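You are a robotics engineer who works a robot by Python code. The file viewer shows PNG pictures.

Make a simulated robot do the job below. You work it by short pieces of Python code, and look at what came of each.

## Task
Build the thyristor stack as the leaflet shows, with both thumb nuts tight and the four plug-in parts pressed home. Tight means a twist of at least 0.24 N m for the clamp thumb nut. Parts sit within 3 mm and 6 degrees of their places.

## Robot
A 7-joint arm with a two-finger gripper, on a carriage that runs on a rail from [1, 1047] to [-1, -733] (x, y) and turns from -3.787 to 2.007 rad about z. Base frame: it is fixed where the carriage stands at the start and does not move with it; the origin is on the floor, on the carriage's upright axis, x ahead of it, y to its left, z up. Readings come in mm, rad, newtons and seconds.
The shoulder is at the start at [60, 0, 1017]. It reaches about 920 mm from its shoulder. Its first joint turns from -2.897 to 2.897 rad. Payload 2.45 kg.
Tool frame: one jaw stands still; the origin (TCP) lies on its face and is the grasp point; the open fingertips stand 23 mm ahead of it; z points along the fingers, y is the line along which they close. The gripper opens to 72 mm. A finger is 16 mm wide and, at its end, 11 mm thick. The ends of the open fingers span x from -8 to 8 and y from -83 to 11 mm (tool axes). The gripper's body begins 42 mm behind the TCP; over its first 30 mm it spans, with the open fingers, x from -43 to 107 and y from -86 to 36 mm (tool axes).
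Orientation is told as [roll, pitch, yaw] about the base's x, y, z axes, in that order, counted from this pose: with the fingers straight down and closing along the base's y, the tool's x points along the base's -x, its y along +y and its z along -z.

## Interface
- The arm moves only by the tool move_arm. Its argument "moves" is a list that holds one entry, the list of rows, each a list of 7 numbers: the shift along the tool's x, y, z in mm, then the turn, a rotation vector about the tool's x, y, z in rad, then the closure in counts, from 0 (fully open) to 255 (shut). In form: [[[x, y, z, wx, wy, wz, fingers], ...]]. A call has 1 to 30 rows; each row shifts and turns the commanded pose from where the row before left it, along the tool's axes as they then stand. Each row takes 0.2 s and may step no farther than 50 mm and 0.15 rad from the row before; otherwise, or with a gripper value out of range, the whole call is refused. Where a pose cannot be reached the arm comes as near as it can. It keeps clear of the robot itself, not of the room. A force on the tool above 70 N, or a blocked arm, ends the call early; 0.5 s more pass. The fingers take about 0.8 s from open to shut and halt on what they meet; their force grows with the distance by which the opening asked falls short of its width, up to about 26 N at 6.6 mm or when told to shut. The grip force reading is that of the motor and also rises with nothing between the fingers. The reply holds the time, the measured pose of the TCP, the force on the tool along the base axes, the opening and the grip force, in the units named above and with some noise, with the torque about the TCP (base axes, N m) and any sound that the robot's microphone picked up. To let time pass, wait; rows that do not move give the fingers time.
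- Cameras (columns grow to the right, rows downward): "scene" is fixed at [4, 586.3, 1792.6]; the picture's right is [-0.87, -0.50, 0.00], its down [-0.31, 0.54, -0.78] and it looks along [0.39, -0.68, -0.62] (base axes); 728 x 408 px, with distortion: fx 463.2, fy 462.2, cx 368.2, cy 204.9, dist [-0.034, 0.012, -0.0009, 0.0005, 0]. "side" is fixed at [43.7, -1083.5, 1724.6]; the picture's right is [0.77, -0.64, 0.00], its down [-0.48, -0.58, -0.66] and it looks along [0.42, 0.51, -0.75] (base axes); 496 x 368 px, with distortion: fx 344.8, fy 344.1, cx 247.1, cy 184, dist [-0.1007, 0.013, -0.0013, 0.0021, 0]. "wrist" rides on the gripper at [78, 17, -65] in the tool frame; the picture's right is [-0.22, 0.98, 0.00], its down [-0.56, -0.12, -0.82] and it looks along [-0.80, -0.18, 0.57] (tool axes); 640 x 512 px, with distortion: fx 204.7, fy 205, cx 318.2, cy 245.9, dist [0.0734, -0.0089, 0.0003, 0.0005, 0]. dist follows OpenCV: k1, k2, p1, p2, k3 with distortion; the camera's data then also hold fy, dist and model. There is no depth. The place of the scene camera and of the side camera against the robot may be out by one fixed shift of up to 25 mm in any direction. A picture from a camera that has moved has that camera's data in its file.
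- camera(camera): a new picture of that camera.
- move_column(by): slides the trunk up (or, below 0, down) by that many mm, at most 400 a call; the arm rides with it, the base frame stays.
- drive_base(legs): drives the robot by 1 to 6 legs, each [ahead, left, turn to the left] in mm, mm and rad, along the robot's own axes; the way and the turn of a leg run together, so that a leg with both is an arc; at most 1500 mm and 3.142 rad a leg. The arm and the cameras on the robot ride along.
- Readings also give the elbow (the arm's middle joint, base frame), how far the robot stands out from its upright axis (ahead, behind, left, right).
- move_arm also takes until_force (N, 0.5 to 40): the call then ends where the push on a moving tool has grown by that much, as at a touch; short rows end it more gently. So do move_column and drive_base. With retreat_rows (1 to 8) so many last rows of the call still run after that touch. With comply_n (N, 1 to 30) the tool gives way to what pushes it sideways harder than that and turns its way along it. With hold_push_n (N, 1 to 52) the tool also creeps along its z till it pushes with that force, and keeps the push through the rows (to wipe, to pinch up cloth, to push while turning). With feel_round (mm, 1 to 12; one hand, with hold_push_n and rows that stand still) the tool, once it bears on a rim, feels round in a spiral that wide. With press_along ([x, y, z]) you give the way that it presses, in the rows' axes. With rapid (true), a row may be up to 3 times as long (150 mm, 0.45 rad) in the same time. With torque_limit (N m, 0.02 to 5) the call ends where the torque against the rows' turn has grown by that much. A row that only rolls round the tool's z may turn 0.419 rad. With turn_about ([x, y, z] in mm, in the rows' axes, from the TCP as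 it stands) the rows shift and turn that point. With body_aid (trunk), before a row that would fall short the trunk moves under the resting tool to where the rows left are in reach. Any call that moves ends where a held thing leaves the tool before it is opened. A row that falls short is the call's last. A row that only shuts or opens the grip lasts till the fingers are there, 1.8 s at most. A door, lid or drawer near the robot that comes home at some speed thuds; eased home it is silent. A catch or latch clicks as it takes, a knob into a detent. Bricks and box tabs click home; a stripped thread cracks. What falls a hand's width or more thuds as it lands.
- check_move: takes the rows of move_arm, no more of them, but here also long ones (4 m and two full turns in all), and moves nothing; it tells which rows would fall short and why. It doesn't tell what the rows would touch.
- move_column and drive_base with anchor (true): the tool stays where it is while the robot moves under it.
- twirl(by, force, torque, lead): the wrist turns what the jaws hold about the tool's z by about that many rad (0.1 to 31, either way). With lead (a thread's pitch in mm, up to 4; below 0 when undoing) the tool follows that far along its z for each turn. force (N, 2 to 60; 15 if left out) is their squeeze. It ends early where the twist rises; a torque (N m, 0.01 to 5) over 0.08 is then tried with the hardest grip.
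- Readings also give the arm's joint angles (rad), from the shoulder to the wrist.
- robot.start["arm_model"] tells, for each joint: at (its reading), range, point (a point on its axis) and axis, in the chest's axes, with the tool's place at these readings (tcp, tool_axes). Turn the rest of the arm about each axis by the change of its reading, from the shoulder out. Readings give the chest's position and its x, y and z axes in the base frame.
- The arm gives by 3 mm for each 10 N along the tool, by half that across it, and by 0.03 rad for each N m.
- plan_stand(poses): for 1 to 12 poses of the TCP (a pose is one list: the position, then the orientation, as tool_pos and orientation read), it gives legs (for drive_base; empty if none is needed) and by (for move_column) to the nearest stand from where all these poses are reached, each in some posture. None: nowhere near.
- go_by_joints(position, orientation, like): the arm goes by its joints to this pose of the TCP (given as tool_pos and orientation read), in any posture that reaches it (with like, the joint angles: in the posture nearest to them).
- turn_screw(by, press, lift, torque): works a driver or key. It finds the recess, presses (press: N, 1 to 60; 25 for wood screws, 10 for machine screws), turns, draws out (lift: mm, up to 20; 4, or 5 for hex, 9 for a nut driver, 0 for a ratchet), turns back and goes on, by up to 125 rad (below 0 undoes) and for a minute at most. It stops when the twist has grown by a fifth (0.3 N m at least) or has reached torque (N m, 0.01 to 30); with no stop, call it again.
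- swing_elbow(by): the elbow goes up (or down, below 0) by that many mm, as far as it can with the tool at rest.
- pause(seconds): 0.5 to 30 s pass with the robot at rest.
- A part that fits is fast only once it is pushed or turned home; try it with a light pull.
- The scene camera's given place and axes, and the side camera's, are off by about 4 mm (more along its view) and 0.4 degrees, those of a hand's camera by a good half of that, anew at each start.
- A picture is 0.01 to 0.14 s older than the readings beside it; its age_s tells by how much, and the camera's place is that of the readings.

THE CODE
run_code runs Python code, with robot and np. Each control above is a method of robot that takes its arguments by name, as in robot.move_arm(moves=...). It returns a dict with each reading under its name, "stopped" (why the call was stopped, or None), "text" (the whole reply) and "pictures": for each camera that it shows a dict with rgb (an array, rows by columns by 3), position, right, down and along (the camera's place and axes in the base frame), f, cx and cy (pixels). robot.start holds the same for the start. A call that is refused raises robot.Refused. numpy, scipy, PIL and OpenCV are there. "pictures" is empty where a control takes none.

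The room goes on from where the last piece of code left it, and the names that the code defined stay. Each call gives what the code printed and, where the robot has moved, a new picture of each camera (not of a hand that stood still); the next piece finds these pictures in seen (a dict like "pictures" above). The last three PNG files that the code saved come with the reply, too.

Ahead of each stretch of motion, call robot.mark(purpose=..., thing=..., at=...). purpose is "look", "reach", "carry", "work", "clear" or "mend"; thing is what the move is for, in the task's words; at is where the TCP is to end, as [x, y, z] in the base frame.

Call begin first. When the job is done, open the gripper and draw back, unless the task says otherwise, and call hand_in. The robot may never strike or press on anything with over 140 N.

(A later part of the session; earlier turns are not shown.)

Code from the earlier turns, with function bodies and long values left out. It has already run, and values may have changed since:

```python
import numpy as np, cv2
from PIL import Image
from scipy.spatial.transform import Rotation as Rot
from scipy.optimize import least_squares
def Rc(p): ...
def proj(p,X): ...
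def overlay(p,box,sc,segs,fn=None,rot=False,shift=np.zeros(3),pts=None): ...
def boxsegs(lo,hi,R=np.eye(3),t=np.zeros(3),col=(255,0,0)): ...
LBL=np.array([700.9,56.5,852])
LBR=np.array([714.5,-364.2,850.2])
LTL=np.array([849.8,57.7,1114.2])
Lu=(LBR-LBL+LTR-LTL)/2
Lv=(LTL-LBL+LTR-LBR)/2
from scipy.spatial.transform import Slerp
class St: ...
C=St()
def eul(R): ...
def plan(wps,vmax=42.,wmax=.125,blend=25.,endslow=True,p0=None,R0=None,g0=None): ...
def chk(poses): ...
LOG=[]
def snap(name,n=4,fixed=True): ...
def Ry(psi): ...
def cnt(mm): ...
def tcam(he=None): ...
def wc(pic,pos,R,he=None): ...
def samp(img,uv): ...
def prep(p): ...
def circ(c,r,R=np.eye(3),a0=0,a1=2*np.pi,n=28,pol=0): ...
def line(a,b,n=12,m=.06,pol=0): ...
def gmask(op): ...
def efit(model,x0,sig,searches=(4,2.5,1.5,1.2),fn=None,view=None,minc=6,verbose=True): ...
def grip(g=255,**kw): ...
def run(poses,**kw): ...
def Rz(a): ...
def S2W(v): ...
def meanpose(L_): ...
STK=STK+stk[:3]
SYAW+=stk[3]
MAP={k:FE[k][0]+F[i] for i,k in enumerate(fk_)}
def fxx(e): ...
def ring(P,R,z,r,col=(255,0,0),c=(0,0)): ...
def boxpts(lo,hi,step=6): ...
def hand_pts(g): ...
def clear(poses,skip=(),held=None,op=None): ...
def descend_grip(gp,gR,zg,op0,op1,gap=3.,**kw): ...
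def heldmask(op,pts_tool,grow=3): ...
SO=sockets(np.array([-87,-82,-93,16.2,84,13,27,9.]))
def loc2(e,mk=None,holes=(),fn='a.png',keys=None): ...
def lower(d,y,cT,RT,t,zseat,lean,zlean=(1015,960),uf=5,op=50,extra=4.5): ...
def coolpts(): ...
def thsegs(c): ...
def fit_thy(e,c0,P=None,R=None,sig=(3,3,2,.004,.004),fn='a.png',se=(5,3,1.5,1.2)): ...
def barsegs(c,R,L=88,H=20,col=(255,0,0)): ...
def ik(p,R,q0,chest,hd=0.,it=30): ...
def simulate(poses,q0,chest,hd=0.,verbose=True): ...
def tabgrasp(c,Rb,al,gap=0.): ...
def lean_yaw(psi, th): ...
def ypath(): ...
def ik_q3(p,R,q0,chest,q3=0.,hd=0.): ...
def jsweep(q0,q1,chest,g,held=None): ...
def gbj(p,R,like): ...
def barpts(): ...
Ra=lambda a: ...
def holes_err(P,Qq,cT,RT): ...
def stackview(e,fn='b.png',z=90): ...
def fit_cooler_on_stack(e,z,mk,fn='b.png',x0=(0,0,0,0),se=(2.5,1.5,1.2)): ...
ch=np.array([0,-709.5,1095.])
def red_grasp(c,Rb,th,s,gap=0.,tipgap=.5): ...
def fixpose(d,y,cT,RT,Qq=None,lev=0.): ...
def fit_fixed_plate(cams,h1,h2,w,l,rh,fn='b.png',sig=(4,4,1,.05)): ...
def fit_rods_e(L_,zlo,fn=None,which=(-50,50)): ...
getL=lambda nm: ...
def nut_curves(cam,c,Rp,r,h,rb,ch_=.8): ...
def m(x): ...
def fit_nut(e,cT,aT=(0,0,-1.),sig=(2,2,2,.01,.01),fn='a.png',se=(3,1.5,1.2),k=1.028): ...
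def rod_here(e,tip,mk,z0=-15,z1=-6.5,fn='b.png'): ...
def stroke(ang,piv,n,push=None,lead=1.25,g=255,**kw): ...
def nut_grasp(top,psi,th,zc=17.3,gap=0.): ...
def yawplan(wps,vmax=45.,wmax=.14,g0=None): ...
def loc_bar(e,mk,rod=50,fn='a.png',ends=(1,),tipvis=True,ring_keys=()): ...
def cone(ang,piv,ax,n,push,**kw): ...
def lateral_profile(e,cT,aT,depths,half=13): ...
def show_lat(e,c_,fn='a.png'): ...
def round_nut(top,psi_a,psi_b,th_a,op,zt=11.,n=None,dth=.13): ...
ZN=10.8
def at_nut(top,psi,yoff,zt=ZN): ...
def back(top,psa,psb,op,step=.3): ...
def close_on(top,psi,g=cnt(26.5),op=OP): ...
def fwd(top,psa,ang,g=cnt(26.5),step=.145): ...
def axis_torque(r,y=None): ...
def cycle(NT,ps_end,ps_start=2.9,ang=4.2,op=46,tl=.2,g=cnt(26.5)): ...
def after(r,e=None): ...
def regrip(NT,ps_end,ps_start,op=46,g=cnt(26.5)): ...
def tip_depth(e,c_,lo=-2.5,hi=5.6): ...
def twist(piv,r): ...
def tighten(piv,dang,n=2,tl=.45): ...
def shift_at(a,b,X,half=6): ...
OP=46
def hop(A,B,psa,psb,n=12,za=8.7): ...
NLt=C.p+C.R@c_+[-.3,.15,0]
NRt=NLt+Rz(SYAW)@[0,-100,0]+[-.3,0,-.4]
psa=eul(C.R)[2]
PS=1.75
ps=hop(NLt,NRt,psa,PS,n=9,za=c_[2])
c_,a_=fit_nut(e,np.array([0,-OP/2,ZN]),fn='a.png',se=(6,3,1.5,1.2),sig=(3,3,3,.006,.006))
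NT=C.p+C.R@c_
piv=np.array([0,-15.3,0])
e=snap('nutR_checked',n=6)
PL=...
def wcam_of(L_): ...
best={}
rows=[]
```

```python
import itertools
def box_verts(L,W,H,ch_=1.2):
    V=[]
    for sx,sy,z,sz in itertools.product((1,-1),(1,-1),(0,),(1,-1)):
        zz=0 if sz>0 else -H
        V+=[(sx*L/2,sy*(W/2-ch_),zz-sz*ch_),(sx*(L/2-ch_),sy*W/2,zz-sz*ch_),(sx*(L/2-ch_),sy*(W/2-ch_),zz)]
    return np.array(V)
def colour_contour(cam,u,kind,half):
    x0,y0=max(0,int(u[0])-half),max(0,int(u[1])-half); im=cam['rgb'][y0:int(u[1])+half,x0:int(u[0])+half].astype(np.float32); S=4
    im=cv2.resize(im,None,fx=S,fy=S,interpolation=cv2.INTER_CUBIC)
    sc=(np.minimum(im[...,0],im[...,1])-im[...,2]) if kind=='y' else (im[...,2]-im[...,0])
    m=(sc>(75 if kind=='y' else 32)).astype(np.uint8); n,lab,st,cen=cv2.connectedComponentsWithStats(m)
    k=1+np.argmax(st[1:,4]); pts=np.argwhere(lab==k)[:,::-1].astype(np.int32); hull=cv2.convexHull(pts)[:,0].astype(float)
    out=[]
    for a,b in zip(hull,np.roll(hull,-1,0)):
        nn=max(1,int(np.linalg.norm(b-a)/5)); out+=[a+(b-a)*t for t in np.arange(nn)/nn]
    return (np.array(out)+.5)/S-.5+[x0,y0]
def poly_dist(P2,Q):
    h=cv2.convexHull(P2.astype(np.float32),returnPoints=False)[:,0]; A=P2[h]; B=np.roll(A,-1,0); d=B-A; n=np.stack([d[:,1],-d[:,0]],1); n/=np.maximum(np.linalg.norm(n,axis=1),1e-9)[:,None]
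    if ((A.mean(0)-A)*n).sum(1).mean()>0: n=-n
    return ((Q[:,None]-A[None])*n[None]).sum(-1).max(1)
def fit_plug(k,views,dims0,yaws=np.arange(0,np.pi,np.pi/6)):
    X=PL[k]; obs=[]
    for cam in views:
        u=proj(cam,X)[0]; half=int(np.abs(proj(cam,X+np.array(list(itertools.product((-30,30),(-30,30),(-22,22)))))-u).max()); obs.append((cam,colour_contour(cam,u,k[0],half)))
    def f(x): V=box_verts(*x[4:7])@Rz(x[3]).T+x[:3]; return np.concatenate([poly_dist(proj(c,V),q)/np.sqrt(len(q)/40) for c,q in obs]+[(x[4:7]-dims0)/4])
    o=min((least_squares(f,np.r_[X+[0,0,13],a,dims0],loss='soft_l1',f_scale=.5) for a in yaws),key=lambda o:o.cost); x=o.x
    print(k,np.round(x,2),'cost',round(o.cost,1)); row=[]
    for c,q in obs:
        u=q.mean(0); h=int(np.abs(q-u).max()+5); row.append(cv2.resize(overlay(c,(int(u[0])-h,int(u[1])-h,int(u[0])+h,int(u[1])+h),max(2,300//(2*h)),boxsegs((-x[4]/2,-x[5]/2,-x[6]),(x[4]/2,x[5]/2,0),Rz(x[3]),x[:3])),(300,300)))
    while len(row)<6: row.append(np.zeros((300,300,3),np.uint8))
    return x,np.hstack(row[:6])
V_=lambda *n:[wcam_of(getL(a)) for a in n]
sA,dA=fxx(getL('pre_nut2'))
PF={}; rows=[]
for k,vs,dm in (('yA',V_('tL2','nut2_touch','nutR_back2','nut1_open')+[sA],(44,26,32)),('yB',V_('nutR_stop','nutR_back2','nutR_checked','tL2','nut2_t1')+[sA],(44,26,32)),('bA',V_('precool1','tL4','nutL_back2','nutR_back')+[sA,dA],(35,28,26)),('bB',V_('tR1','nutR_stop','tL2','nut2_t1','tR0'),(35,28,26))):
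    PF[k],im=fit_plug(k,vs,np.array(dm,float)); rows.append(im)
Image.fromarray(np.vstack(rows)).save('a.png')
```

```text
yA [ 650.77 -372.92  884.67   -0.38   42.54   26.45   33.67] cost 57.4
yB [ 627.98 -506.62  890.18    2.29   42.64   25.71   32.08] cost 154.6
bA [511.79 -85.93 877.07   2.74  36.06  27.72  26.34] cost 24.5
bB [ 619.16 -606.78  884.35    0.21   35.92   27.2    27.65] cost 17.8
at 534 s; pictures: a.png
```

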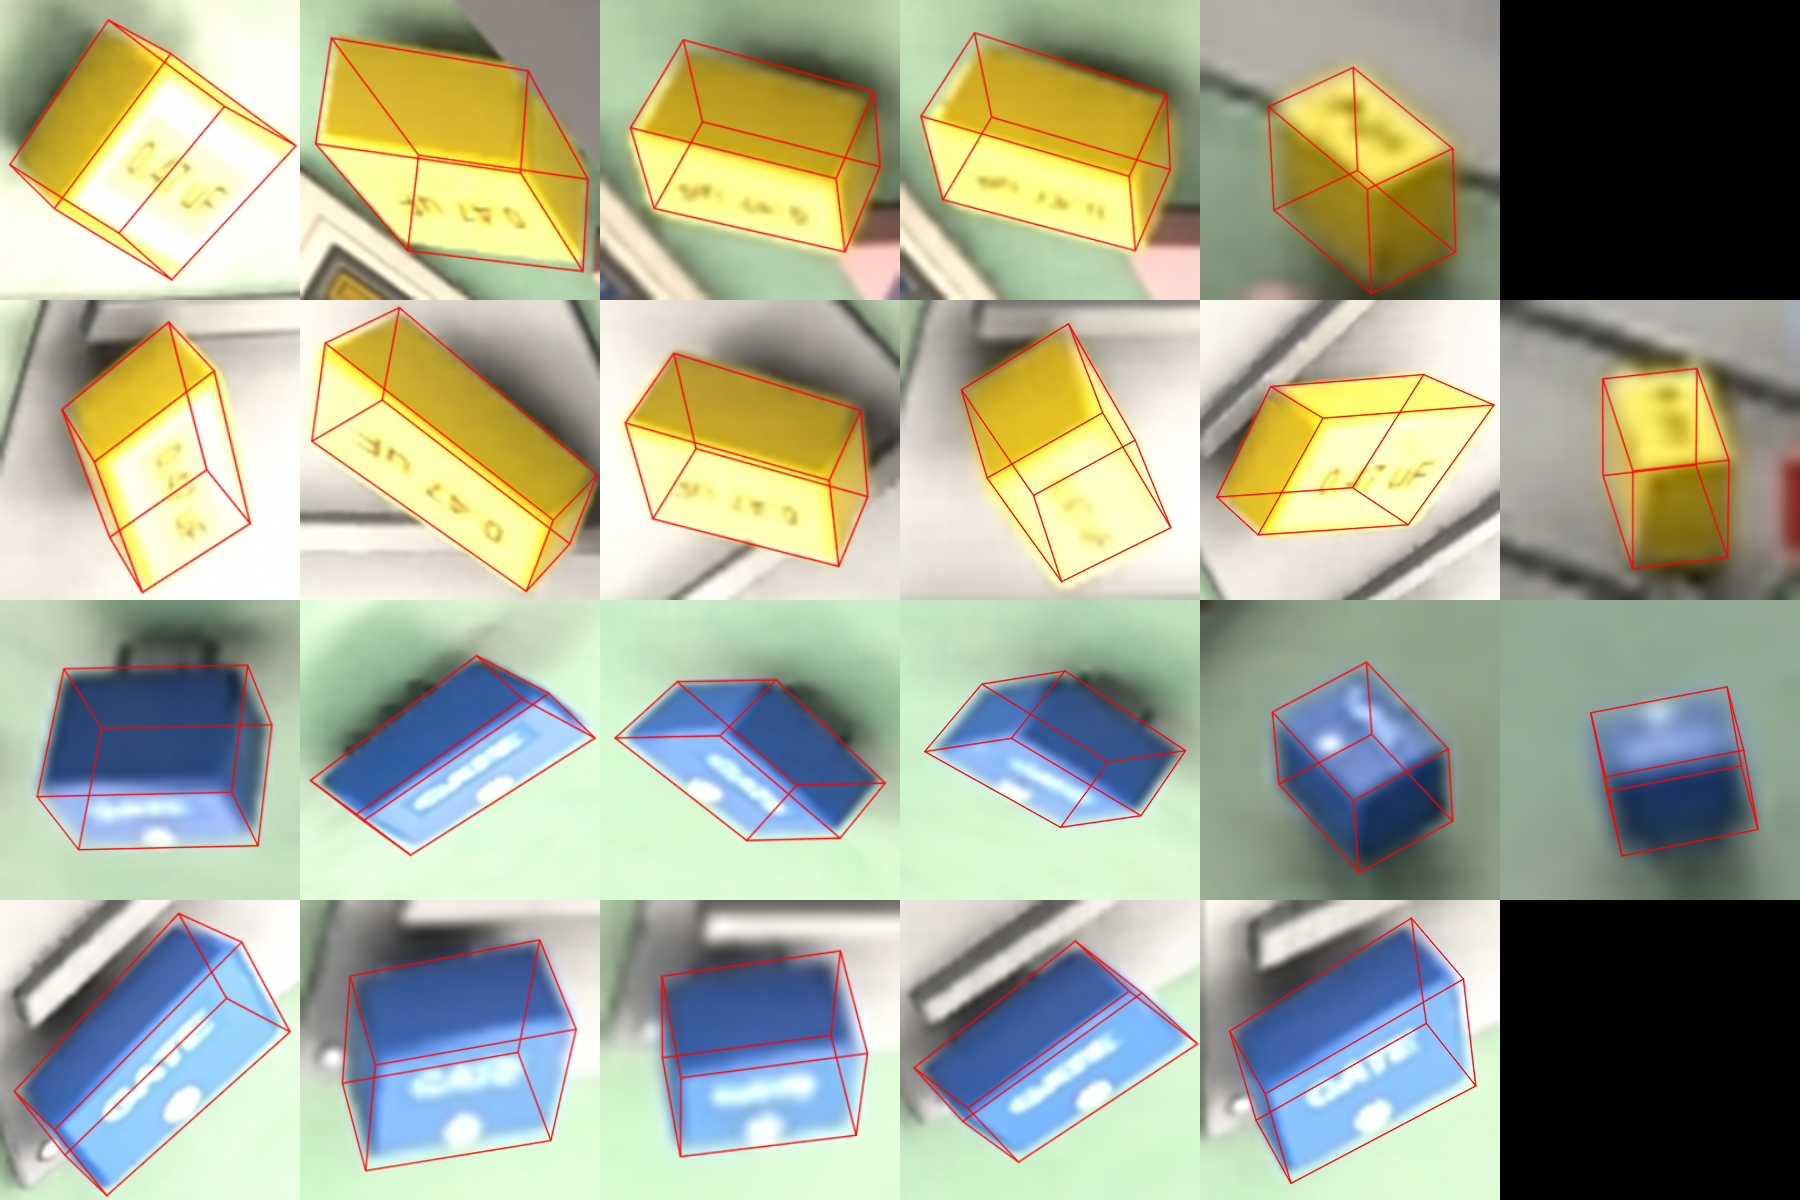

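```python
def topview(cam,c,half=30,res=.2):
    g=np.arange(half,-half,-res); a,b=np.meshgrid(g,g,indexing='ij')
    uv=proj(cam,np.stack([c[0]+a.ravel(),c[1]+b.ravel(),np.full(a.size,c[2])],1)); return np.clip(samp(prep(cam),uv),0,255).reshape(*a.shape,3).astype(np.uint8)
row=[topview(V_(n)[0],PF[k][:3]) for k,n in (('yA','nut2_touch'),('yA','tL2'),('yB','nutR_stop'),('yB','nutR_back2'),('bA','tL4'),('bB','tR1'))]
Image.fromarray(np.hstack(row)).save('a.png')
print(LBL,LBR,LTL,Lu,Lv)
def leafview(cam,a0,a1,b0,b1,n=700):
    m_=int(n*(b1-b0)*np.linalg.norm(Lv)/((a1-a0)*np.linalg.norm(Lu))); A,B=np.meshgrid(np.linspace(a0,a1,n),np.linspace(b1,b0,m_))
    X=LBL+A.ravel()[:,None]*Lu+B.ravel()[:,None]*Lv; return np.clip(samp(prep(cam),proj(cam,X)),0,255).reshape(m_,n,3).astype(np.uint8)
ims=[leafview(V_(n)[0],.68,1.06,-.08,.36,n=600) for n in ('nut2_touch','nut2_over','seat_red','seat_clamp','c3_seat','over_red')]
Image.fromarray(np.vstack([np.hstack(ims[:3]),np.hstack(ims[3:])])).save('b.png')
```

```text
[700.9  56.5 852. ] [ 714.5 -364.2  850.2] [ 849.8   57.7 1114.2] [  13.7  -419.25   -2.8 ] [149.     2.65 261.2 ]
at 534 s; pictures: a.png, b.png
```

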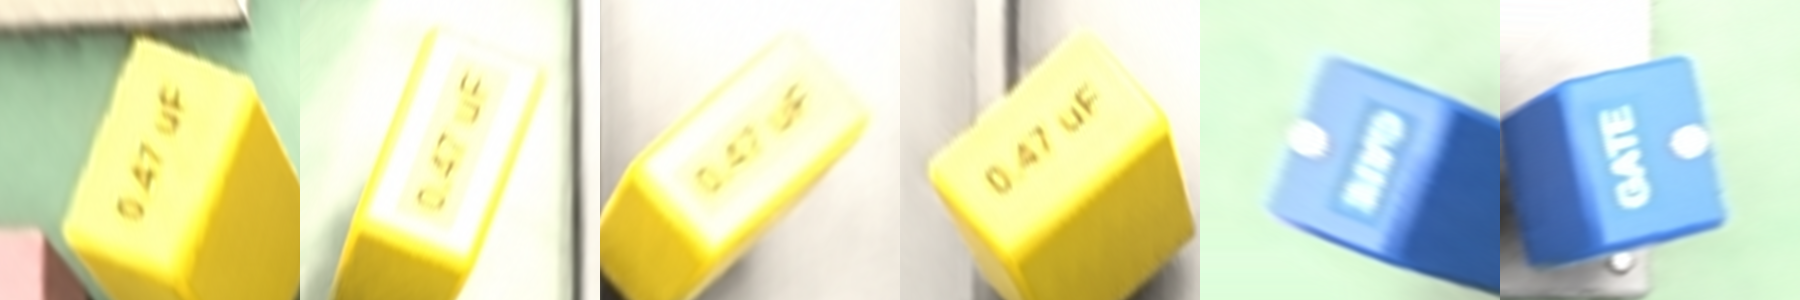

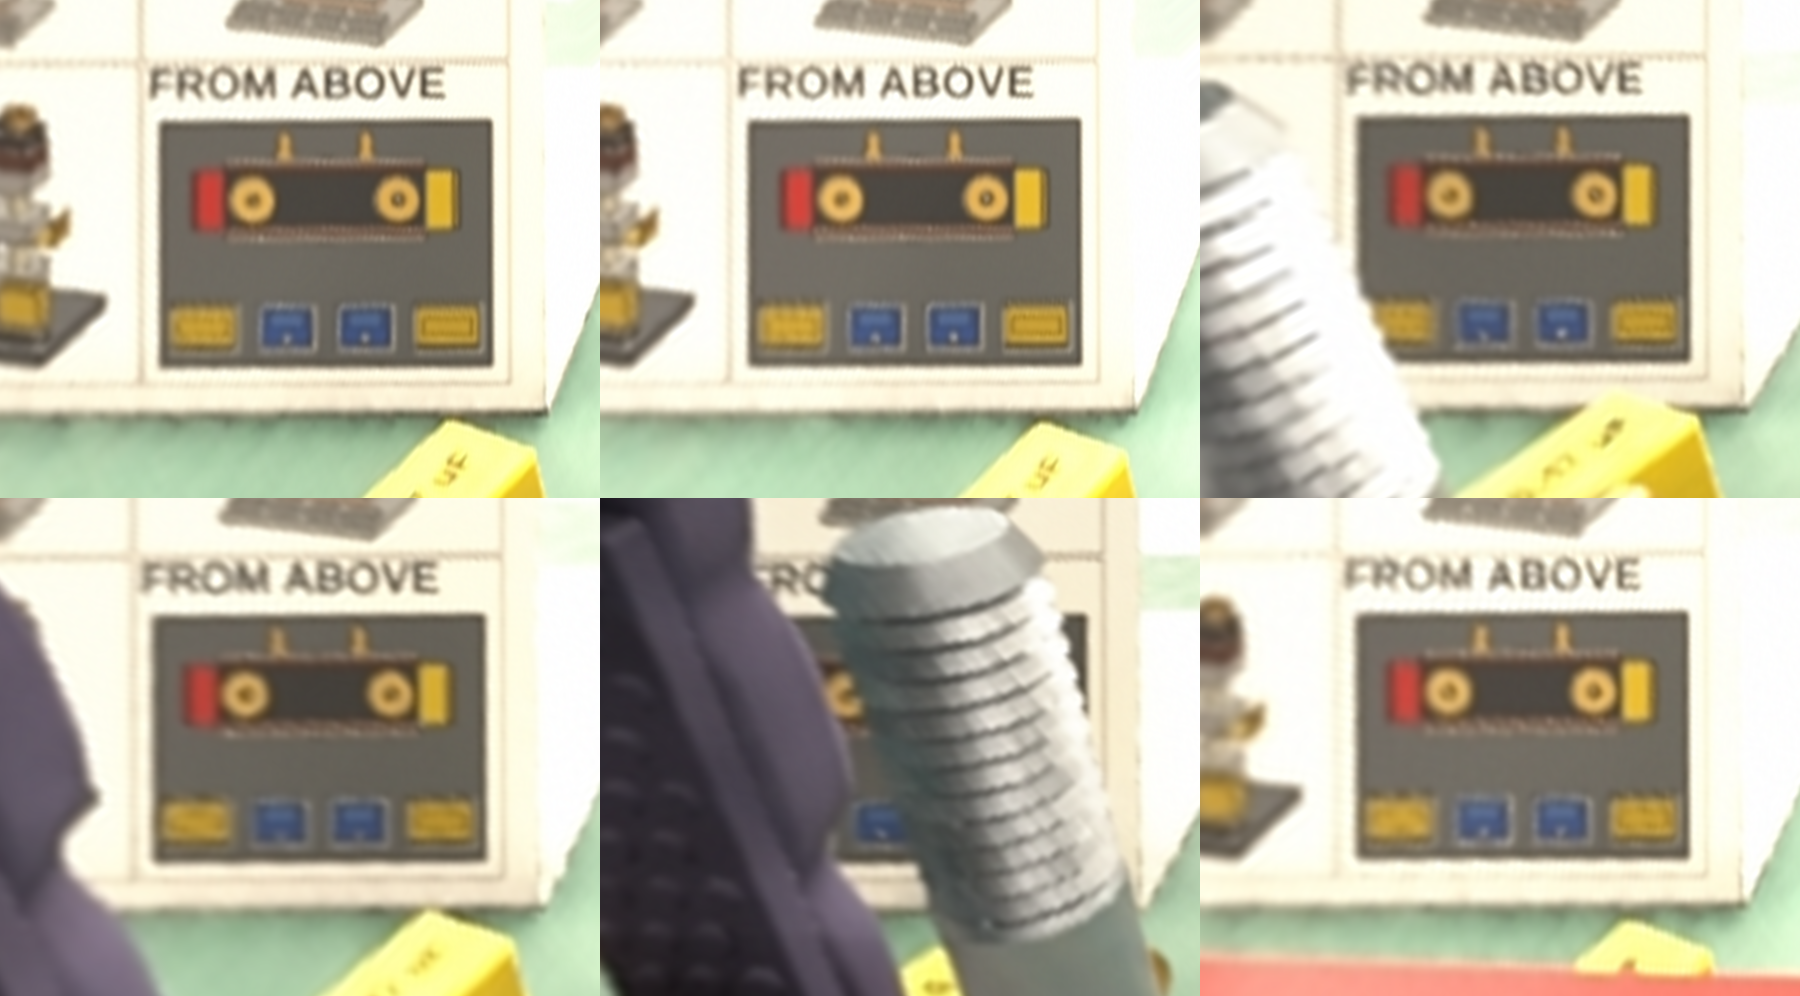

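```python
HEAD={'yA':-.38,'yB':PF['yB'][3]-np.pi,'bA':2.74,'bB':.21}; DIM={'y':np.array([42,25,33.]),'b':np.array([35,26.5,26.5])}
SOCK={'yA':S2W((-87,84,16.2)),'bA':S2W((-87,27,16.2)),'bB':S2W((-87,-27,16.2)),'yB':S2W((-87,-84,16.2))}
WHERE={k:(PF[k][:3].copy(),HEAD[k]) for k in PF}
def obst(skip=()):
    B=[('stack',STK,SYAW,(-28.5,-71,0),(28.5,71,134)),('ins',STK,SYAW,(-25.5,-71,134),(25.5,71,152)),('bar',STK,SYAW,(-21,-71,152),(21,71,168)),('nuts',STK,SYAW,(-17,-67,168),(17,67,186)),
       ('nipples',STK,SYAW,(28,-34,18),(50,34,130)),('tabL',STK,SYAW,(-21,70,14),(21,93,38)),('tabL2',STK,SYAW,(-21,70,134),(21,93,158)),('tabR',STK,SYAW,(-21,-93,64),(21,-70,88)),('sockets',STK,SYAW,(-103,-108,0),(-71,108,16.2)),('base',STK,SYAW,(-110,-115,-20),(55,115,0))]
    for k,(c,a) in WHERE.items():
        if k not in skip: d_=DIM[k[0]]; B.append((k,c,a,(-d_[0]/2,-d_[1]/2,-d_[2]-11),(d_[0]/2,d_[1]/2,0)))
    return B
def clear2(poses,skip=(),held=None,op=None,start=None,top=5):
    best={}; prev=start or (C.p,C.R,C.g)
    for q,Q,g in poses:
        for u in (.33,.66,1):
            p=prev[0]+(q-prev[0])*u; R=Slerp([0,1],Rot.from_matrix([prev[1],Q]))(u).as_matrix(); H=hand_pts(g if op is None else cnt(op))
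            if held is not None: H['held']=held
            for nm,X in H.items():
                Xw=X@R.T+p
                for ob,c,a,lo,hi in obst(skip):
                    if ob in skip: continue
                    L=(Xw-c)@Rz(a); dd=np.linalg.norm(np.maximum(np.maximum(np.array(lo)-L,L-np.array(hi)),0),axis=1).min(); best[(nm,ob)]=min(best.get((nm,ob),1e9),dd)
                Y=Xw-(LBL+[8,-6,-8]); a=np.clip(Y@Lu/(Lu@Lu),0,1); b=np.clip(Y@Lv/(Lv@Lv),0,1); best[(nm,'leaflet')]=min(best.get((nm,'leaflet'),1e9),np.linalg.norm(Y-a[:,None]*Lu-b[:,None]*Lv,axis=1).min())
        prev=(q,Q,g)
    print('clear:',[(k,round(float(v),1)) for k,v in sorted(best.items(),key=lambda kv:kv[1])[:top]])
ZP=7.
def plug_pose(k,top,head,gap=0.):
    psi=head+np.pi/2; R_=Ry(psi); return top-R_@[0,-DIM[k[0]][0]/2-gap,ZP],R_,psi
for k in ('bB','yB','bA','yA'):
    p_,R_,psi=plug_pose(k,*WHERE[k],gap=3); g=cnt(DIM[k[0]][0]+7); print(k,'pick',p_.round(0),round(psi,2)); clear2([(p_,R_,g)],skip=(k,),start=(p_+[0,0,150],R_,g),top=4)
    p_,R_,psi=plug_pose(k,SOCK[k]+[0,0,DIM[k[0]][2]],SYAW-np.pi/2); g=cnt(DIM[k[0]][0]+3); print('  place',p_.round(0),round(psi,2)); clear2([(p_,R_,g)],skip=(k,),start=(p_+[0,0,60],R_,g),top=4)
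```

```text
bB pick [ 599. -611.  891.] 1.78
clear: [(('moving', 'yB'), 63.7), (('box', 'yB'), 64.4), (('body', 'yB'), 65.1), (('fixed', 'base'), 66.8)]
  place [ 399. -450.  910.] -0.02
clear: [(('fixed', 'sockets'), 10.5), (('moving', 'sockets'), 10.5), (('box', 'stack'), 15.5), (('box', 'ins'), 18.5)]
yB pick [ 612. -489.  897.] 0.72
clear: [(('cam', 'tabR'), 4.6), (('cam', 'stack'), 9.6), (('cam', 'ins'), 11.7), (('cam', 'bar'), 14.6)]
  place [ 398. -504.  916.] -0.02
clear: [(('box', 'stack'), 15.5), (('fixed', 'sockets'), 17.0), (('moving', 'sockets'), 17.0), (('box', 'ins'), 18.5)]
bA pick [531. -94. 884.] 4.31
clear: [(('cam', 'leaflet'), 138.7), (('strut', 'leaflet'), 153.0), (('body', 'leaflet'), 169.5), (('fixed', 'leaflet'), 169.6)]
  place [ 400. -396.  910.] -0.02
clear: [(('fixed', 'sockets'), 10.5), (('moving', 'sockets'), 10.5), (('box', 'stack'), 15.5), (('box', 'ins'), 18.5)]
yA pick [ 628. -364.  892.] 1.19
clear: [(('cam', 'nipples'), 19.2), (('strut', 'nipples'), 33.7), (('cam', 'stack'), 40.7), (('cam', 'ins'), 43.7)]
  place [ 401. -336.  916.] -0.02
clear: [(('fixed', 'sockets'), 17.0), (('moving', 'sockets'), 17.0), (('box', 'tabL2'), 23.0), (('box', 'stack'), 23.8)]
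at 534 s; pictures: none, as the robot has not moved
```

```python
C.R=Rot.from_rotvec([.0005,.005,.005]).as_matrix()@C.R; C.p=C.p+[-.3,0,.2]
k='bB'; gp,gR,psi=plug_pose(k,*WHERE[k],gap=4); pre=gp+[0,0,42]
p0=C.p+C.R[:,1]*4+[0,0,2]
ps=[(C.p.copy(),C.R.copy(),cnt(38)),(p0,C.R.copy(),cnt(42))]
Rm=Slerp([0,1],Rot.from_matrix([C.R,gR]))
ps+=plan([(np.r_[p0[:2],1092],None,cnt(44)),([540,-555,1085],Rm(.5).as_matrix(),cnt(44)),([594,-608,990],Rm(.97).as_matrix(),cnt(44)),(pre,gR,cnt(44))],p0=p0,R0=C.R,g0=cnt(42),blend=20)
clear2(ps[3:],skip=(k,),start=ps[2]); simulate(ps,C.last['joint angles'],ch); print(len(ps))
robot.mark(purpose='clear',thing='thumb nut',at=[p0[0],p0[1],1092])
r=run(ps[:2])
robot.mark(purpose='reach',thing='blue GATE block',at=pre.tolist())
r=run(ps[2:])
e=snap('pre_bB',n=6); cam=wc(e['w'],C.p,C.R); c,a=WHERE[k]; d_=DIM['b']; u=proj(cam,c-[0,0,15])[0]
overlay(cam,(int(u[0])-65,int(u[1])-65,int(u[0])+65,int(u[1])+55),8,boxsegs((-d_[0]/2,-d_[1]/2,-d_[2]),(d_[0]/2,d_[1]/2,0),Rz(a),c),fn='a.png');
```

```text
clear: [(('fixed', 'nuts'), 12.9), (('moving', 'nuts'), 19.4), (('fixed', 'bar'), 30.9), (('moving', 'bar'), 32.2), (('fixed', 'ins'), 46.9)]
q end [-0.184  0.805 -0.006  1.681 -0.191  0.762 -1.804] min [-0.59   0.422 -0.127  1.679 -0.233  0.762 -1.815] max [-0.184  0.805 -0.006  1.917 -0.158  1.051 -1.054] err 0.0001 arm-rod 115.9 end 115.9
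11
t 535.5 pos [468.7, -487.6, 1057.5] ori [0.004, 0.0, 1.232] F [1.1, 0.4, 0.2]  T [-0.01, -0.01, 0.03] open 42.6 gf 0.1 stop: None
   err [0.155 0.95  0.509] [ 0.0008 -0.0012 -0.003 ] q [-0.583, 0.456, -0.124, 1.916, -0.155, 0.908, -1.056]
t 537.7 pos [599.2, -612.2, 933.6] ori [0.001, 0.0, 1.778] F [0.2, 0.0, 0.0]  T [0.0, 0.01, -0.03] open 44.6 gf 0.0 stop: None
   err [ 1.064 -0.939  0.252] [-0.0002  0.001  -0.0028] q [-0.178, 0.81, -0.005, 1.677, -0.194, 0.763, -1.801]
cam in tool [ 76.6    18.722 -64.781] [-0.0026  0.0033 -0.0006]
at 538 s; pictures: scene, wrist, side, a.png
```

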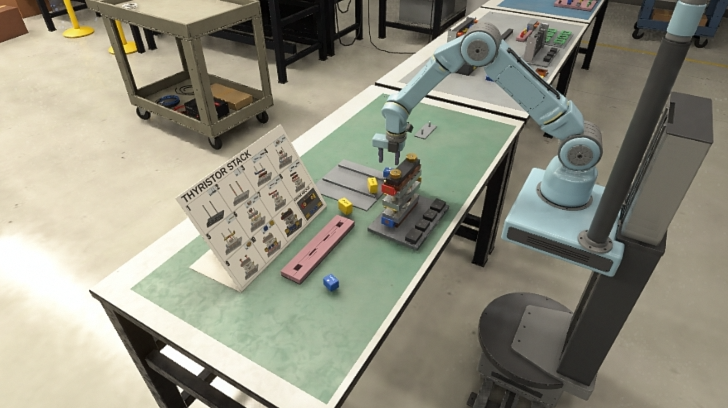

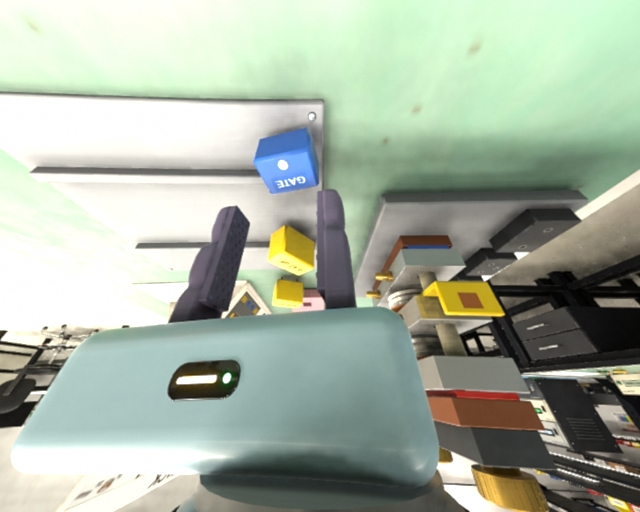

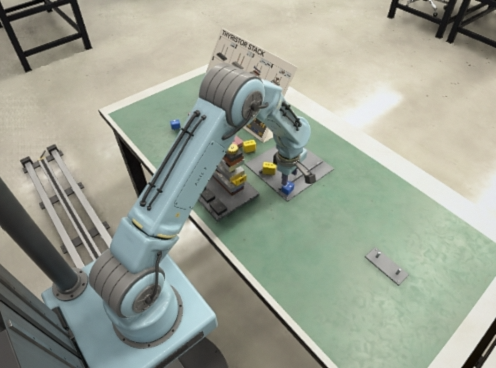

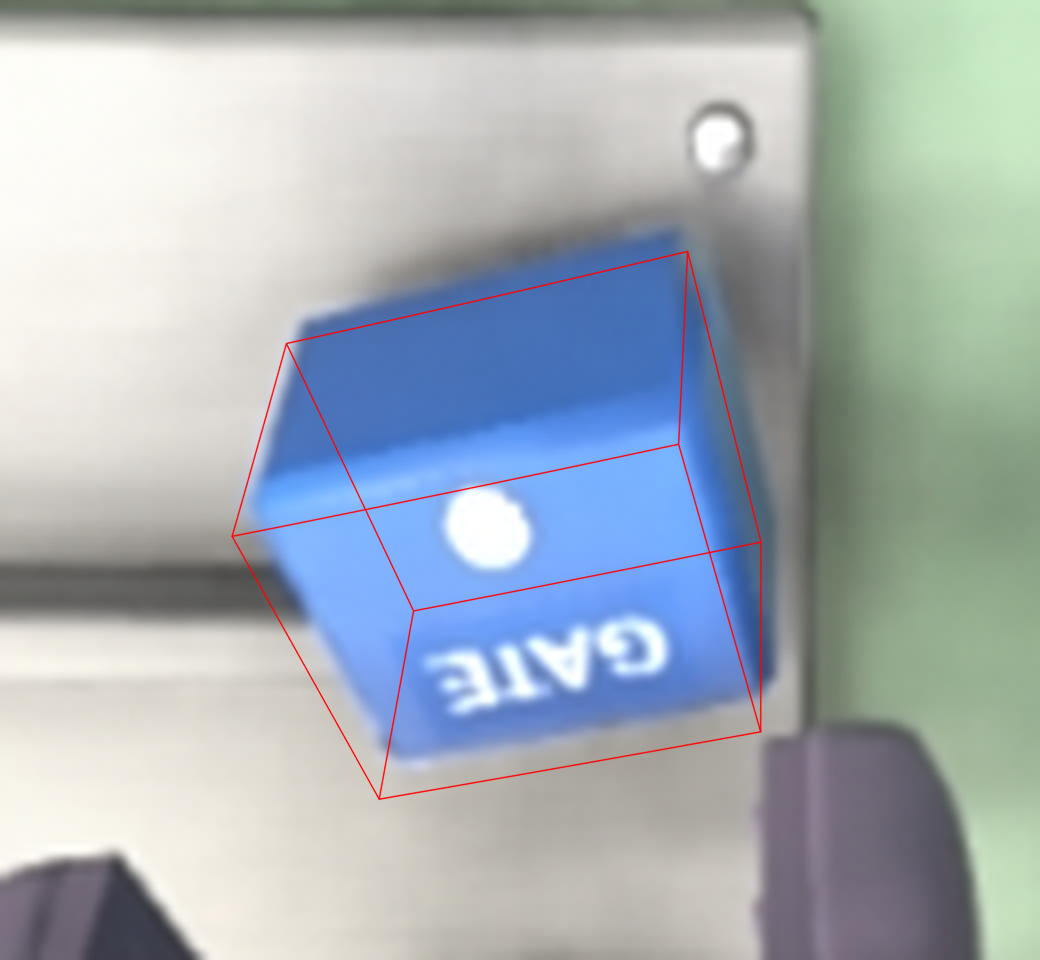

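```python
def rbox_curves(cam,c,Rp,L,W,H,rho,n=12,topo=None):
    """silhouette of a rounded box; c = centre of its top, Rp x along the text"""
    V=np.array([(sx*(L/2-rho),sy*(W/2-rho),z) for sx in (1,-1) for sy in (1,-1) for z in (-rho,-H+rho)])@Rp.T+c
    if topo is None:
        d=V-cam['position']; a=(c-cam['position']); a/=np.linalg.norm(a); u1=np.cross(a,[.3,.2,1.]); u1/=np.linalg.norm(u1); u2=np.cross(a,u1); P2=np.stack([d@u1,d@u2],1)/(d@a)[:,None]
        h=cv2.convexHull((P2*1000).astype(np.float32),returnPoints=False)[:,0]; return list(zip(h,np.roll(h,-1)))
    cs=[]; mid=V.mean(0)
    for i,j in topo:
        nrm=np.cross(V[j]-V[i],V[i]-cam['position']); nrm/=np.linalg.norm(nrm); nrm*=np.sign(nrm@(V[i]-mid))
        cs.append(line(V[i]+rho*nrm,V[j]+rho*nrm,n,.08))
    return cs
def toolcam(e):
    prep(e['w']); t0=tcam(); return dict(e['w'],position=t0['position'],right=t0['right'],down=t0['down'],along=t0['along'])
def fit_plug_multi(views,c0,a0,dims,sig_d=(1,1,1,.7),fn='a.png',dot=False,se=(5,3,1.5,1.2),sp=.6):
    """views: (cam,mask); first is the reference"""
    for cm,_ in views: prep(cm)
    topo=[rbox_curves(cm,c0,Rz(a0),*dims) for cm,_ in views]
    def m(x):
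        out=[]
        for i,(cm,mk) in enumerate(views):
            c=c0+x[:3]+(x[10+3*(i-1):13+3*(i-1)] if i else 0); Rp=Rz(a0+x[3]); cs=rbox_curves(cm,c,Rp,*x[4:8],topo=topo[i])
            if dot: cs.append(circ(c+Rp@[0,-x[8],.2],x[9],Rp,n=14))
            out.append((cm,cs,mk))
        return out
    nv=len(views)-1
    x=efit(m,np.r_[0,0,0,0,dims,8.,3.,np.zeros(3*nv)],np.r_[3,3,2,.03,sig_d,1,.3,np.full(3*nv,sp)],searches=se,fn=fn); return c0+x[:3],a0+x[3],x
views=[(wc(e['w'],C.p,C.R),gmask(44.6))]+[(wcam_of(getL(n)),None) for n in ('tR1','nutR_stop','tR0')]
for cm,_ in views: prep(cm)
c,a,x=fit_plug_multi(views,WHERE['bB'][0]+[-.3,-1.5,-.5],WHERE['bB'][1],(34.5,26,26.5,2),dot=True,sp=1.)
print(c,a)
```

```text
fit [-0.866 -0.149 -0.771  0.003 35.879 27.087 27.352  2.56   7.946  3.371  1.834  0.234 -1.163  1.784  1.57  -0.659  1.246  1.056 -0.602] 
 sd [0.062 0.207 0.311 0.003 0.119 0.257 0.165 0.299 0.073 0.041 0.137 0.538 0.451 0.278 0.609 0.521 0.188 0.578 0.473] n 343 med 0.14
[ 617.998 -608.429  883.077] 0.21278564401892852
at 538 s; pictures: a.png
```

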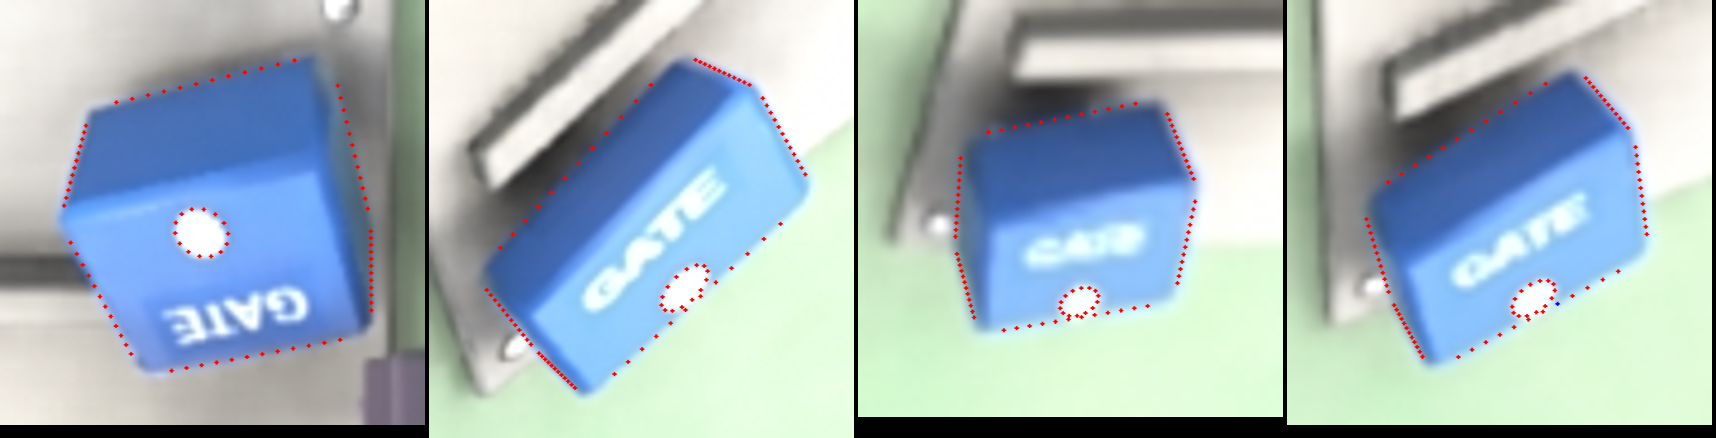

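```python
ePre=e; PPre=(C.p.copy(),C.R.copy())
DIM['b']=np.array([35.8,27,27.]); gp,gR,psi=plug_pose('bB',c,a); zg=gp[2]
robot.mark(purpose='reach',thing='blue GATE block',at=gp.tolist())
r=descend_grip(gp,gR,zg,43,40.5,gap=3.5); r=grip(255)
e=snap('bB_held',n=8)
cT0=C.R.T@(c-C.p); RT0=C.R.T@Rz(a); print(cT0)
def fit_plug_tool(e,cT,RT,dims,dot=False,fn='a.png',se=(3,1.5,1.2),sig=(2,2,2,.01,.01,.02),sig_d=(.01,.01,.01,.01),op=None):
    cam=toolcam(e); mk=gmask(e['r']['opening']); topo=rbox_curves(cam,cT,RT,*dims)
    def pose(x): return cT+x[:3],RT@Rot.from_rotvec(x[3:6]).as_matrix()
    def m(x):
        c,Rp=pose(x); cs=rbox_curves(cam,c,Rp,*x[6:10],n=16,topo=topo)
        if dot: cs.append(circ(c+Rp@[0,-7.95,.2],x[10],Rp,n=16))
        return [(cam,cs,mk)]
    x=efit(m,np.r_[np.zeros(6),dims,3.3],np.r_[sig,sig_d,.3],searches=se,fn=fn); c,Rp=pose(x); print('in tool',c,'ex',Rp[:,0],'up',Rp[:,2]); return c,Rp
cT,RT=fit_plug_tool(e,cT0,RT0,(35.8,27,27.2,2.5),dot=True)
```

```text
t 539.2 pos [601.2, -612.5, 890.2] ori [-0.008, -0.001, 1.777] F [0.6, -0.1, -0.4]  T [0.0, -0.04, -0.02] open 40.7 gf 0.0 stop: None
   err [ 0.796 -0.27   0.123] [ 0.0026 -0.0076 -0.0066] q [-0.168, 0.89, 0.005, 1.67, -0.175, 0.667, -1.772]
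t 539.8 pos [601.2, -612.5, 890.1] ori [-0.008, -0.001, 1.777] F [0.4, 0.7, 0.1] [-0.05, -0.09, -0.06] T [-0.01, -0.01, 0.01] open 34.9 gf 25.6 stop: None
   err [ 0.796 -0.27   0.023] [ 0.0026 -0.0076 -0.0066] q [-0.168, 0.89, 0.005, 1.67, -0.175, 0.667, -1.772]
cam in tool [ 77.35   16.688 -65.913] [-0.0017  0.0012 -0.0008]
[  0. -18.   7.]
fit [-0.972  0.153  1.083 -0.018  0.013  0.007 35.801 26.999 27.2    2.501  3.158] 
 sd [0.137 0.089 0.135 0.004 0.004 0.005 0.01  0.01  0.01  0.01  0.055] n 61 med 0.12
in tool [ -0.972 -17.847   8.083] ex [-0.007 -1.     0.013] up [-0.018 -0.013 -1.   ]
at 540 s; pictures: scene, wrist, side, a.png
```

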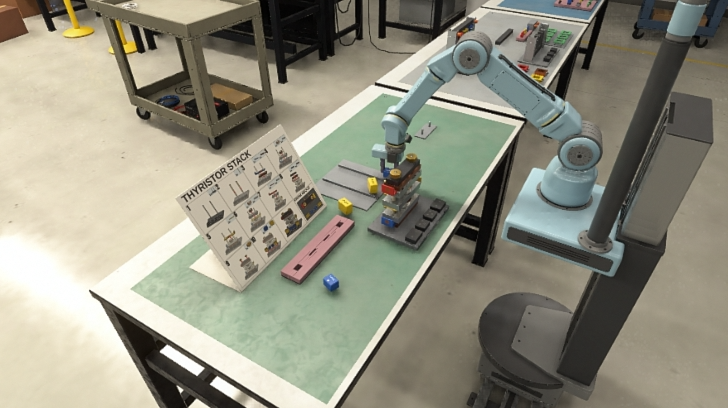

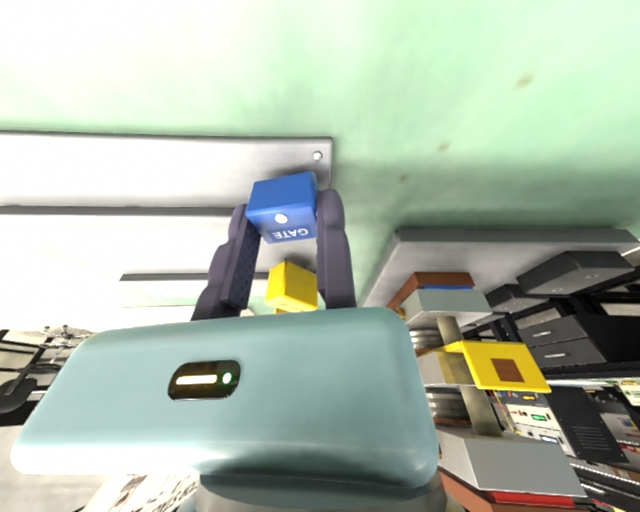

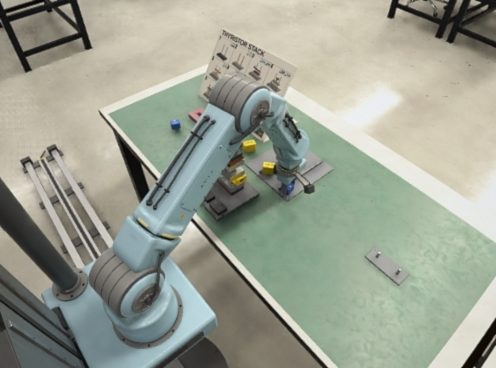

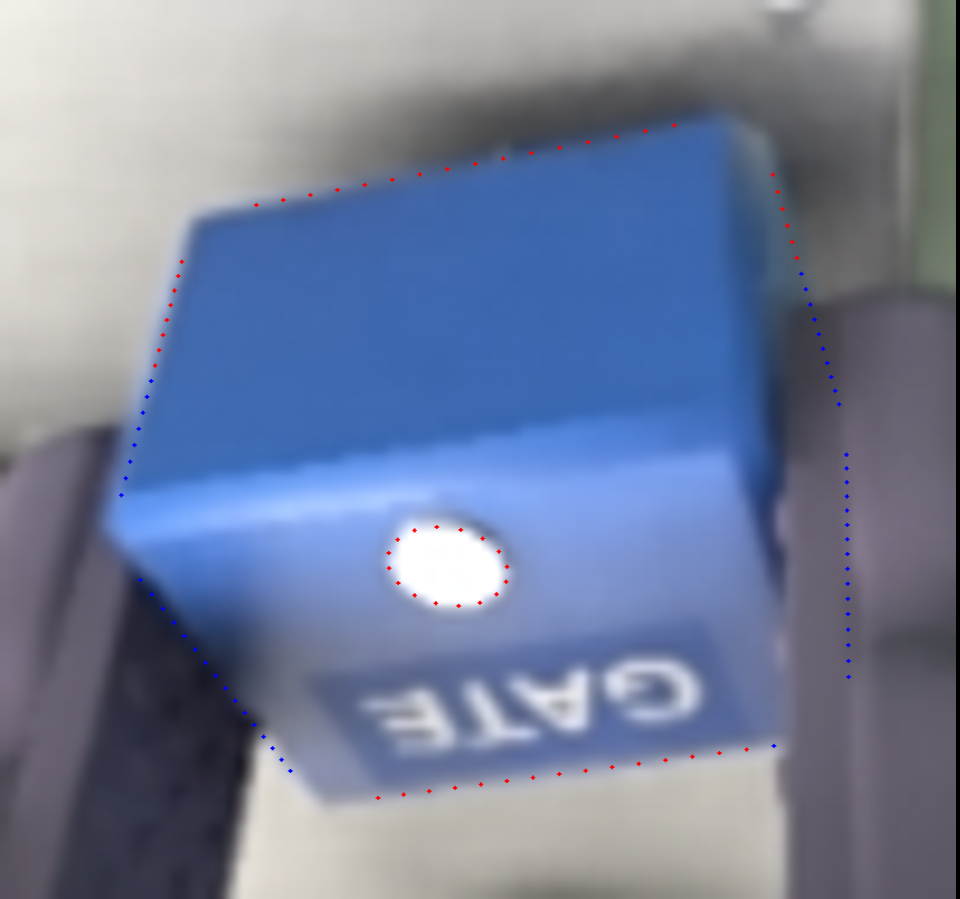

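```python
DIM['b']=np.array([35.2,26.5,26.6]); BD=(35.3,26.6,26.8,2.45); PIN=11.
RTb=Rot.from_rotvec(-C.R.T@[.0026,-.005,0]).as_matrix()@RT0
cT,RT=fit_plug_tool(e,np.array([0,-17.4,7.1]),RTb,BD,dot=True,fn=None,sig=(2,.2,2,.006,.003,.004))
def socket_hand(k,cT,RT,h):
    Rw=Rz(SYAW-np.pi/2); R_=Rw@RT.T; return SOCK[k]+[0,0,DIM[k[0]][2]+h]-R_@cT,R_
def plugpts(k): d_=DIM[k[0]]; return np.vstack([boxpts((-d_[0]/2,-d_[1]/2,-d_[2]),(d_[0]/2,d_[1]/2,0),5),boxpts((-13,-6,-d_[2]-PIN),(13,6,-d_[2]),5)])
hp,hR=socket_hand('bB',cT,RT,PIN+7); hp=hp-[-.5,1.2,0]; print(hp); held=plugpts('bB')@RT.T+cT
Rm=Slerp([0,1],Rot.from_matrix([C.R,hR]))
ps=plan([(C.p+[-3,0,35],None,255),([520,-640,960],Rm(.35).as_matrix(),255),([405,-600,962],Rm(.85).as_matrix(),255),([395,-500,955],hR,255),(hp+[-1,-6,12],hR,255),(hp,hR,255)],vmax=42,wmax=.135)
clear2(ps,skip=('bB',),held=held,op=35,top=7); simulate(ps,C.last['joint angles'],ch); chk(ps)
```

```text
fit [ 0.153  0.074 -0.012 -0.014  0.002  0.002 35.3   26.599 26.801  2.451  3.103] 
 sd [0.128 0.078 0.127 0.003 0.002 0.003 0.01  0.01  0.01  0.01  0.058] n 61 med 0.14
in tool [  0.153 -17.326   7.088] ex [-0.002 -1.     0.008] up [-0.016 -0.008 -1.   ]
[ 399.667 -451.752  927.91 ]
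clear: [(('held', 'sockets'), 7.0), (('box', 'stack'), 15.6), (('box', 'ins'), 18.9), (('held', 'base'), 23.2), (('box', 'bar'), 23.7), (('link6', 'bar'), 24.0), (('link6', 'ins'), 25.5)]
q end [-1.018  0.693 -0.47   2.135  0.544  0.524 -0.092] min [-1.019  0.512 -0.498  1.683 -0.189  0.425 -1.785] max [-0.176  0.845  0.004  2.326  0.544  0.718 -0.092] err 0.0 arm-rod 55.0 end 55.0
18 every row is in reach
at 540 s; pictures: scene, wrist, side
```

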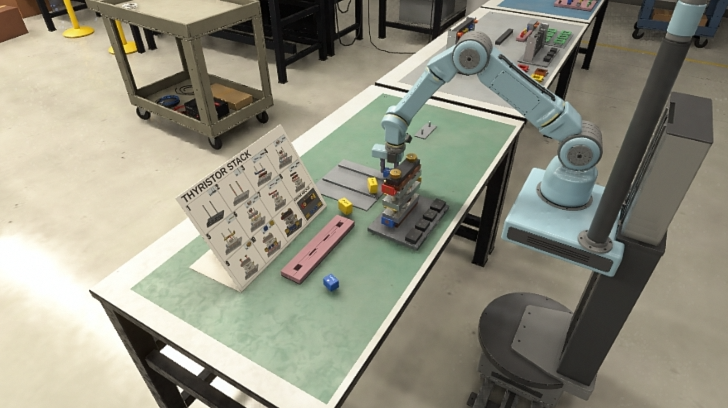

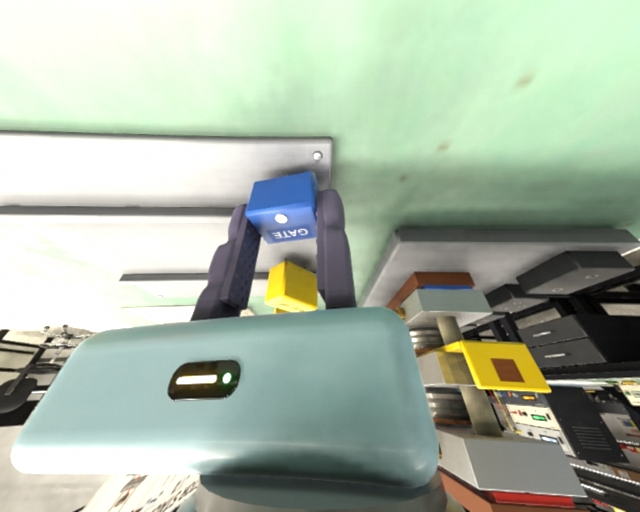

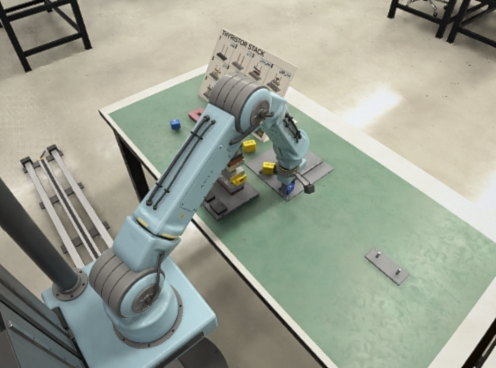

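```python
RT=Slerp([0,1],Rot.from_matrix([RTb,RT]))(.3).as_matrix()
cT,RT=fit_plug_tool(e,cT,RT,BD,dot=True,fn=None,sig=(2,.2,2,.0005,.0005,.0005))
hp,hR=socket_hand('bB',cT,RT,PIN+7); hp=hp-[-.5,1.2,0]
Rm=Slerp([0,1],Rot.from_matrix([C.R,hR]))
ps=plan([(C.p+[-3,0,35],None,255),([520,-640,960],Rm(.35).as_matrix(),255),([405,-600,962],Rm(.85).as_matrix(),255),([395,-500,955],hR,255),(hp+[-1,-6,12],hR,255),(hp,hR,255)],vmax=42,wmax=.135)
robot.mark(purpose='carry',thing='blue GATE block',at=hp.tolist())
r=run(ps)
e=snap('bB_over',n=8); mk=heldmask(35,(plugpts('bB')@RT.T+cT)); P,Qq=loc2(e,mk)
def plug_err(k,P,Qq,cT,RT):
    d=P+Qq@(cT+RT@[0,0,-DIM[k[0]][2]-PIN])-SOCK[k]; y=np.arctan2(*(Qq@RT)[[1,0],0])-(SYAW-np.pi/2); print('pin tips vs socket top',d,'yaw err',round(y,4),'up',(Qq@RT)[:,2]); return d,y
cT,RT=fit_plug_tool(e,cT,RT,BD,dot=True,fn='a.png',sig=(2,.2,2,.001,.001,.001))
d,y=plug_err('bB',P,Qq,cT,RT)
overlay(e['cam'],(130,90,450,290),5,sum([ring(MAP[k_],np.eye(3),0,2.5) for k_ in SO],[]),fn='b.png');
```

```text
fit [ 0.196  0.051 -0.05  -0.     0.     0.    35.301 26.599 26.801  2.451  3.059] 
 sd [0.111 0.074 0.126 0.    0.    0.    0.01  0.01  0.01  0.01  0.063] n 61 med 0.14
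in tool [  0.349 -17.275   7.038] ex [-0.001 -1.     0.006] up [-0.006 -0.006 -1.   ]
t 543.9 pos [402.7, -452.5, 927.7] ori [-0.005, -0.007, -0.021] F [-0.4, -0.4, -0.6]  T [0.01, 0.01, 0.0] open 34.9 gf 26.0 stop: None
   err [ 2.792 -0.681 -0.189] [ 0.0012 -0.0011 -0.003 ] q [-0.998, 0.698, -0.464, 2.126, 0.543, 0.538, -0.103]
cam in tool [ 78.847  17.913 -65.144] [-0.0006  0.0039 -0.0025]
n 7 res px [0.01 0.01 0.01 0.02 0.01 0.01 0.01] sd [0.112 0.083 0.067]
located [ 401.208 -451.525  927.882] minus cmd [ 1.301  0.294 -0.007] [ 0.001  0.001 -0.002]
fit [ 0.437  0.3   -0.602 -0.001  0.     0.    35.301 26.6   26.801  2.45   2.947] 
 sd [0.112 0.071 0.123 0.001 0.001 0.001 0.01  0.01  0.01  0.01  0.054] n 61 med 0.15
in tool [  0.786 -16.974   6.436] ex [-0.001 -1.     0.006] up [-0.007 -0.006 -1.   ]
pin tips vs socket top [ 1.266 -0.549  7.577] yaw err -0.0016 up [ 0.002 -0.001  1.   ]
at 544 s; pictures: scene, wrist, side, a.png, b.png
```

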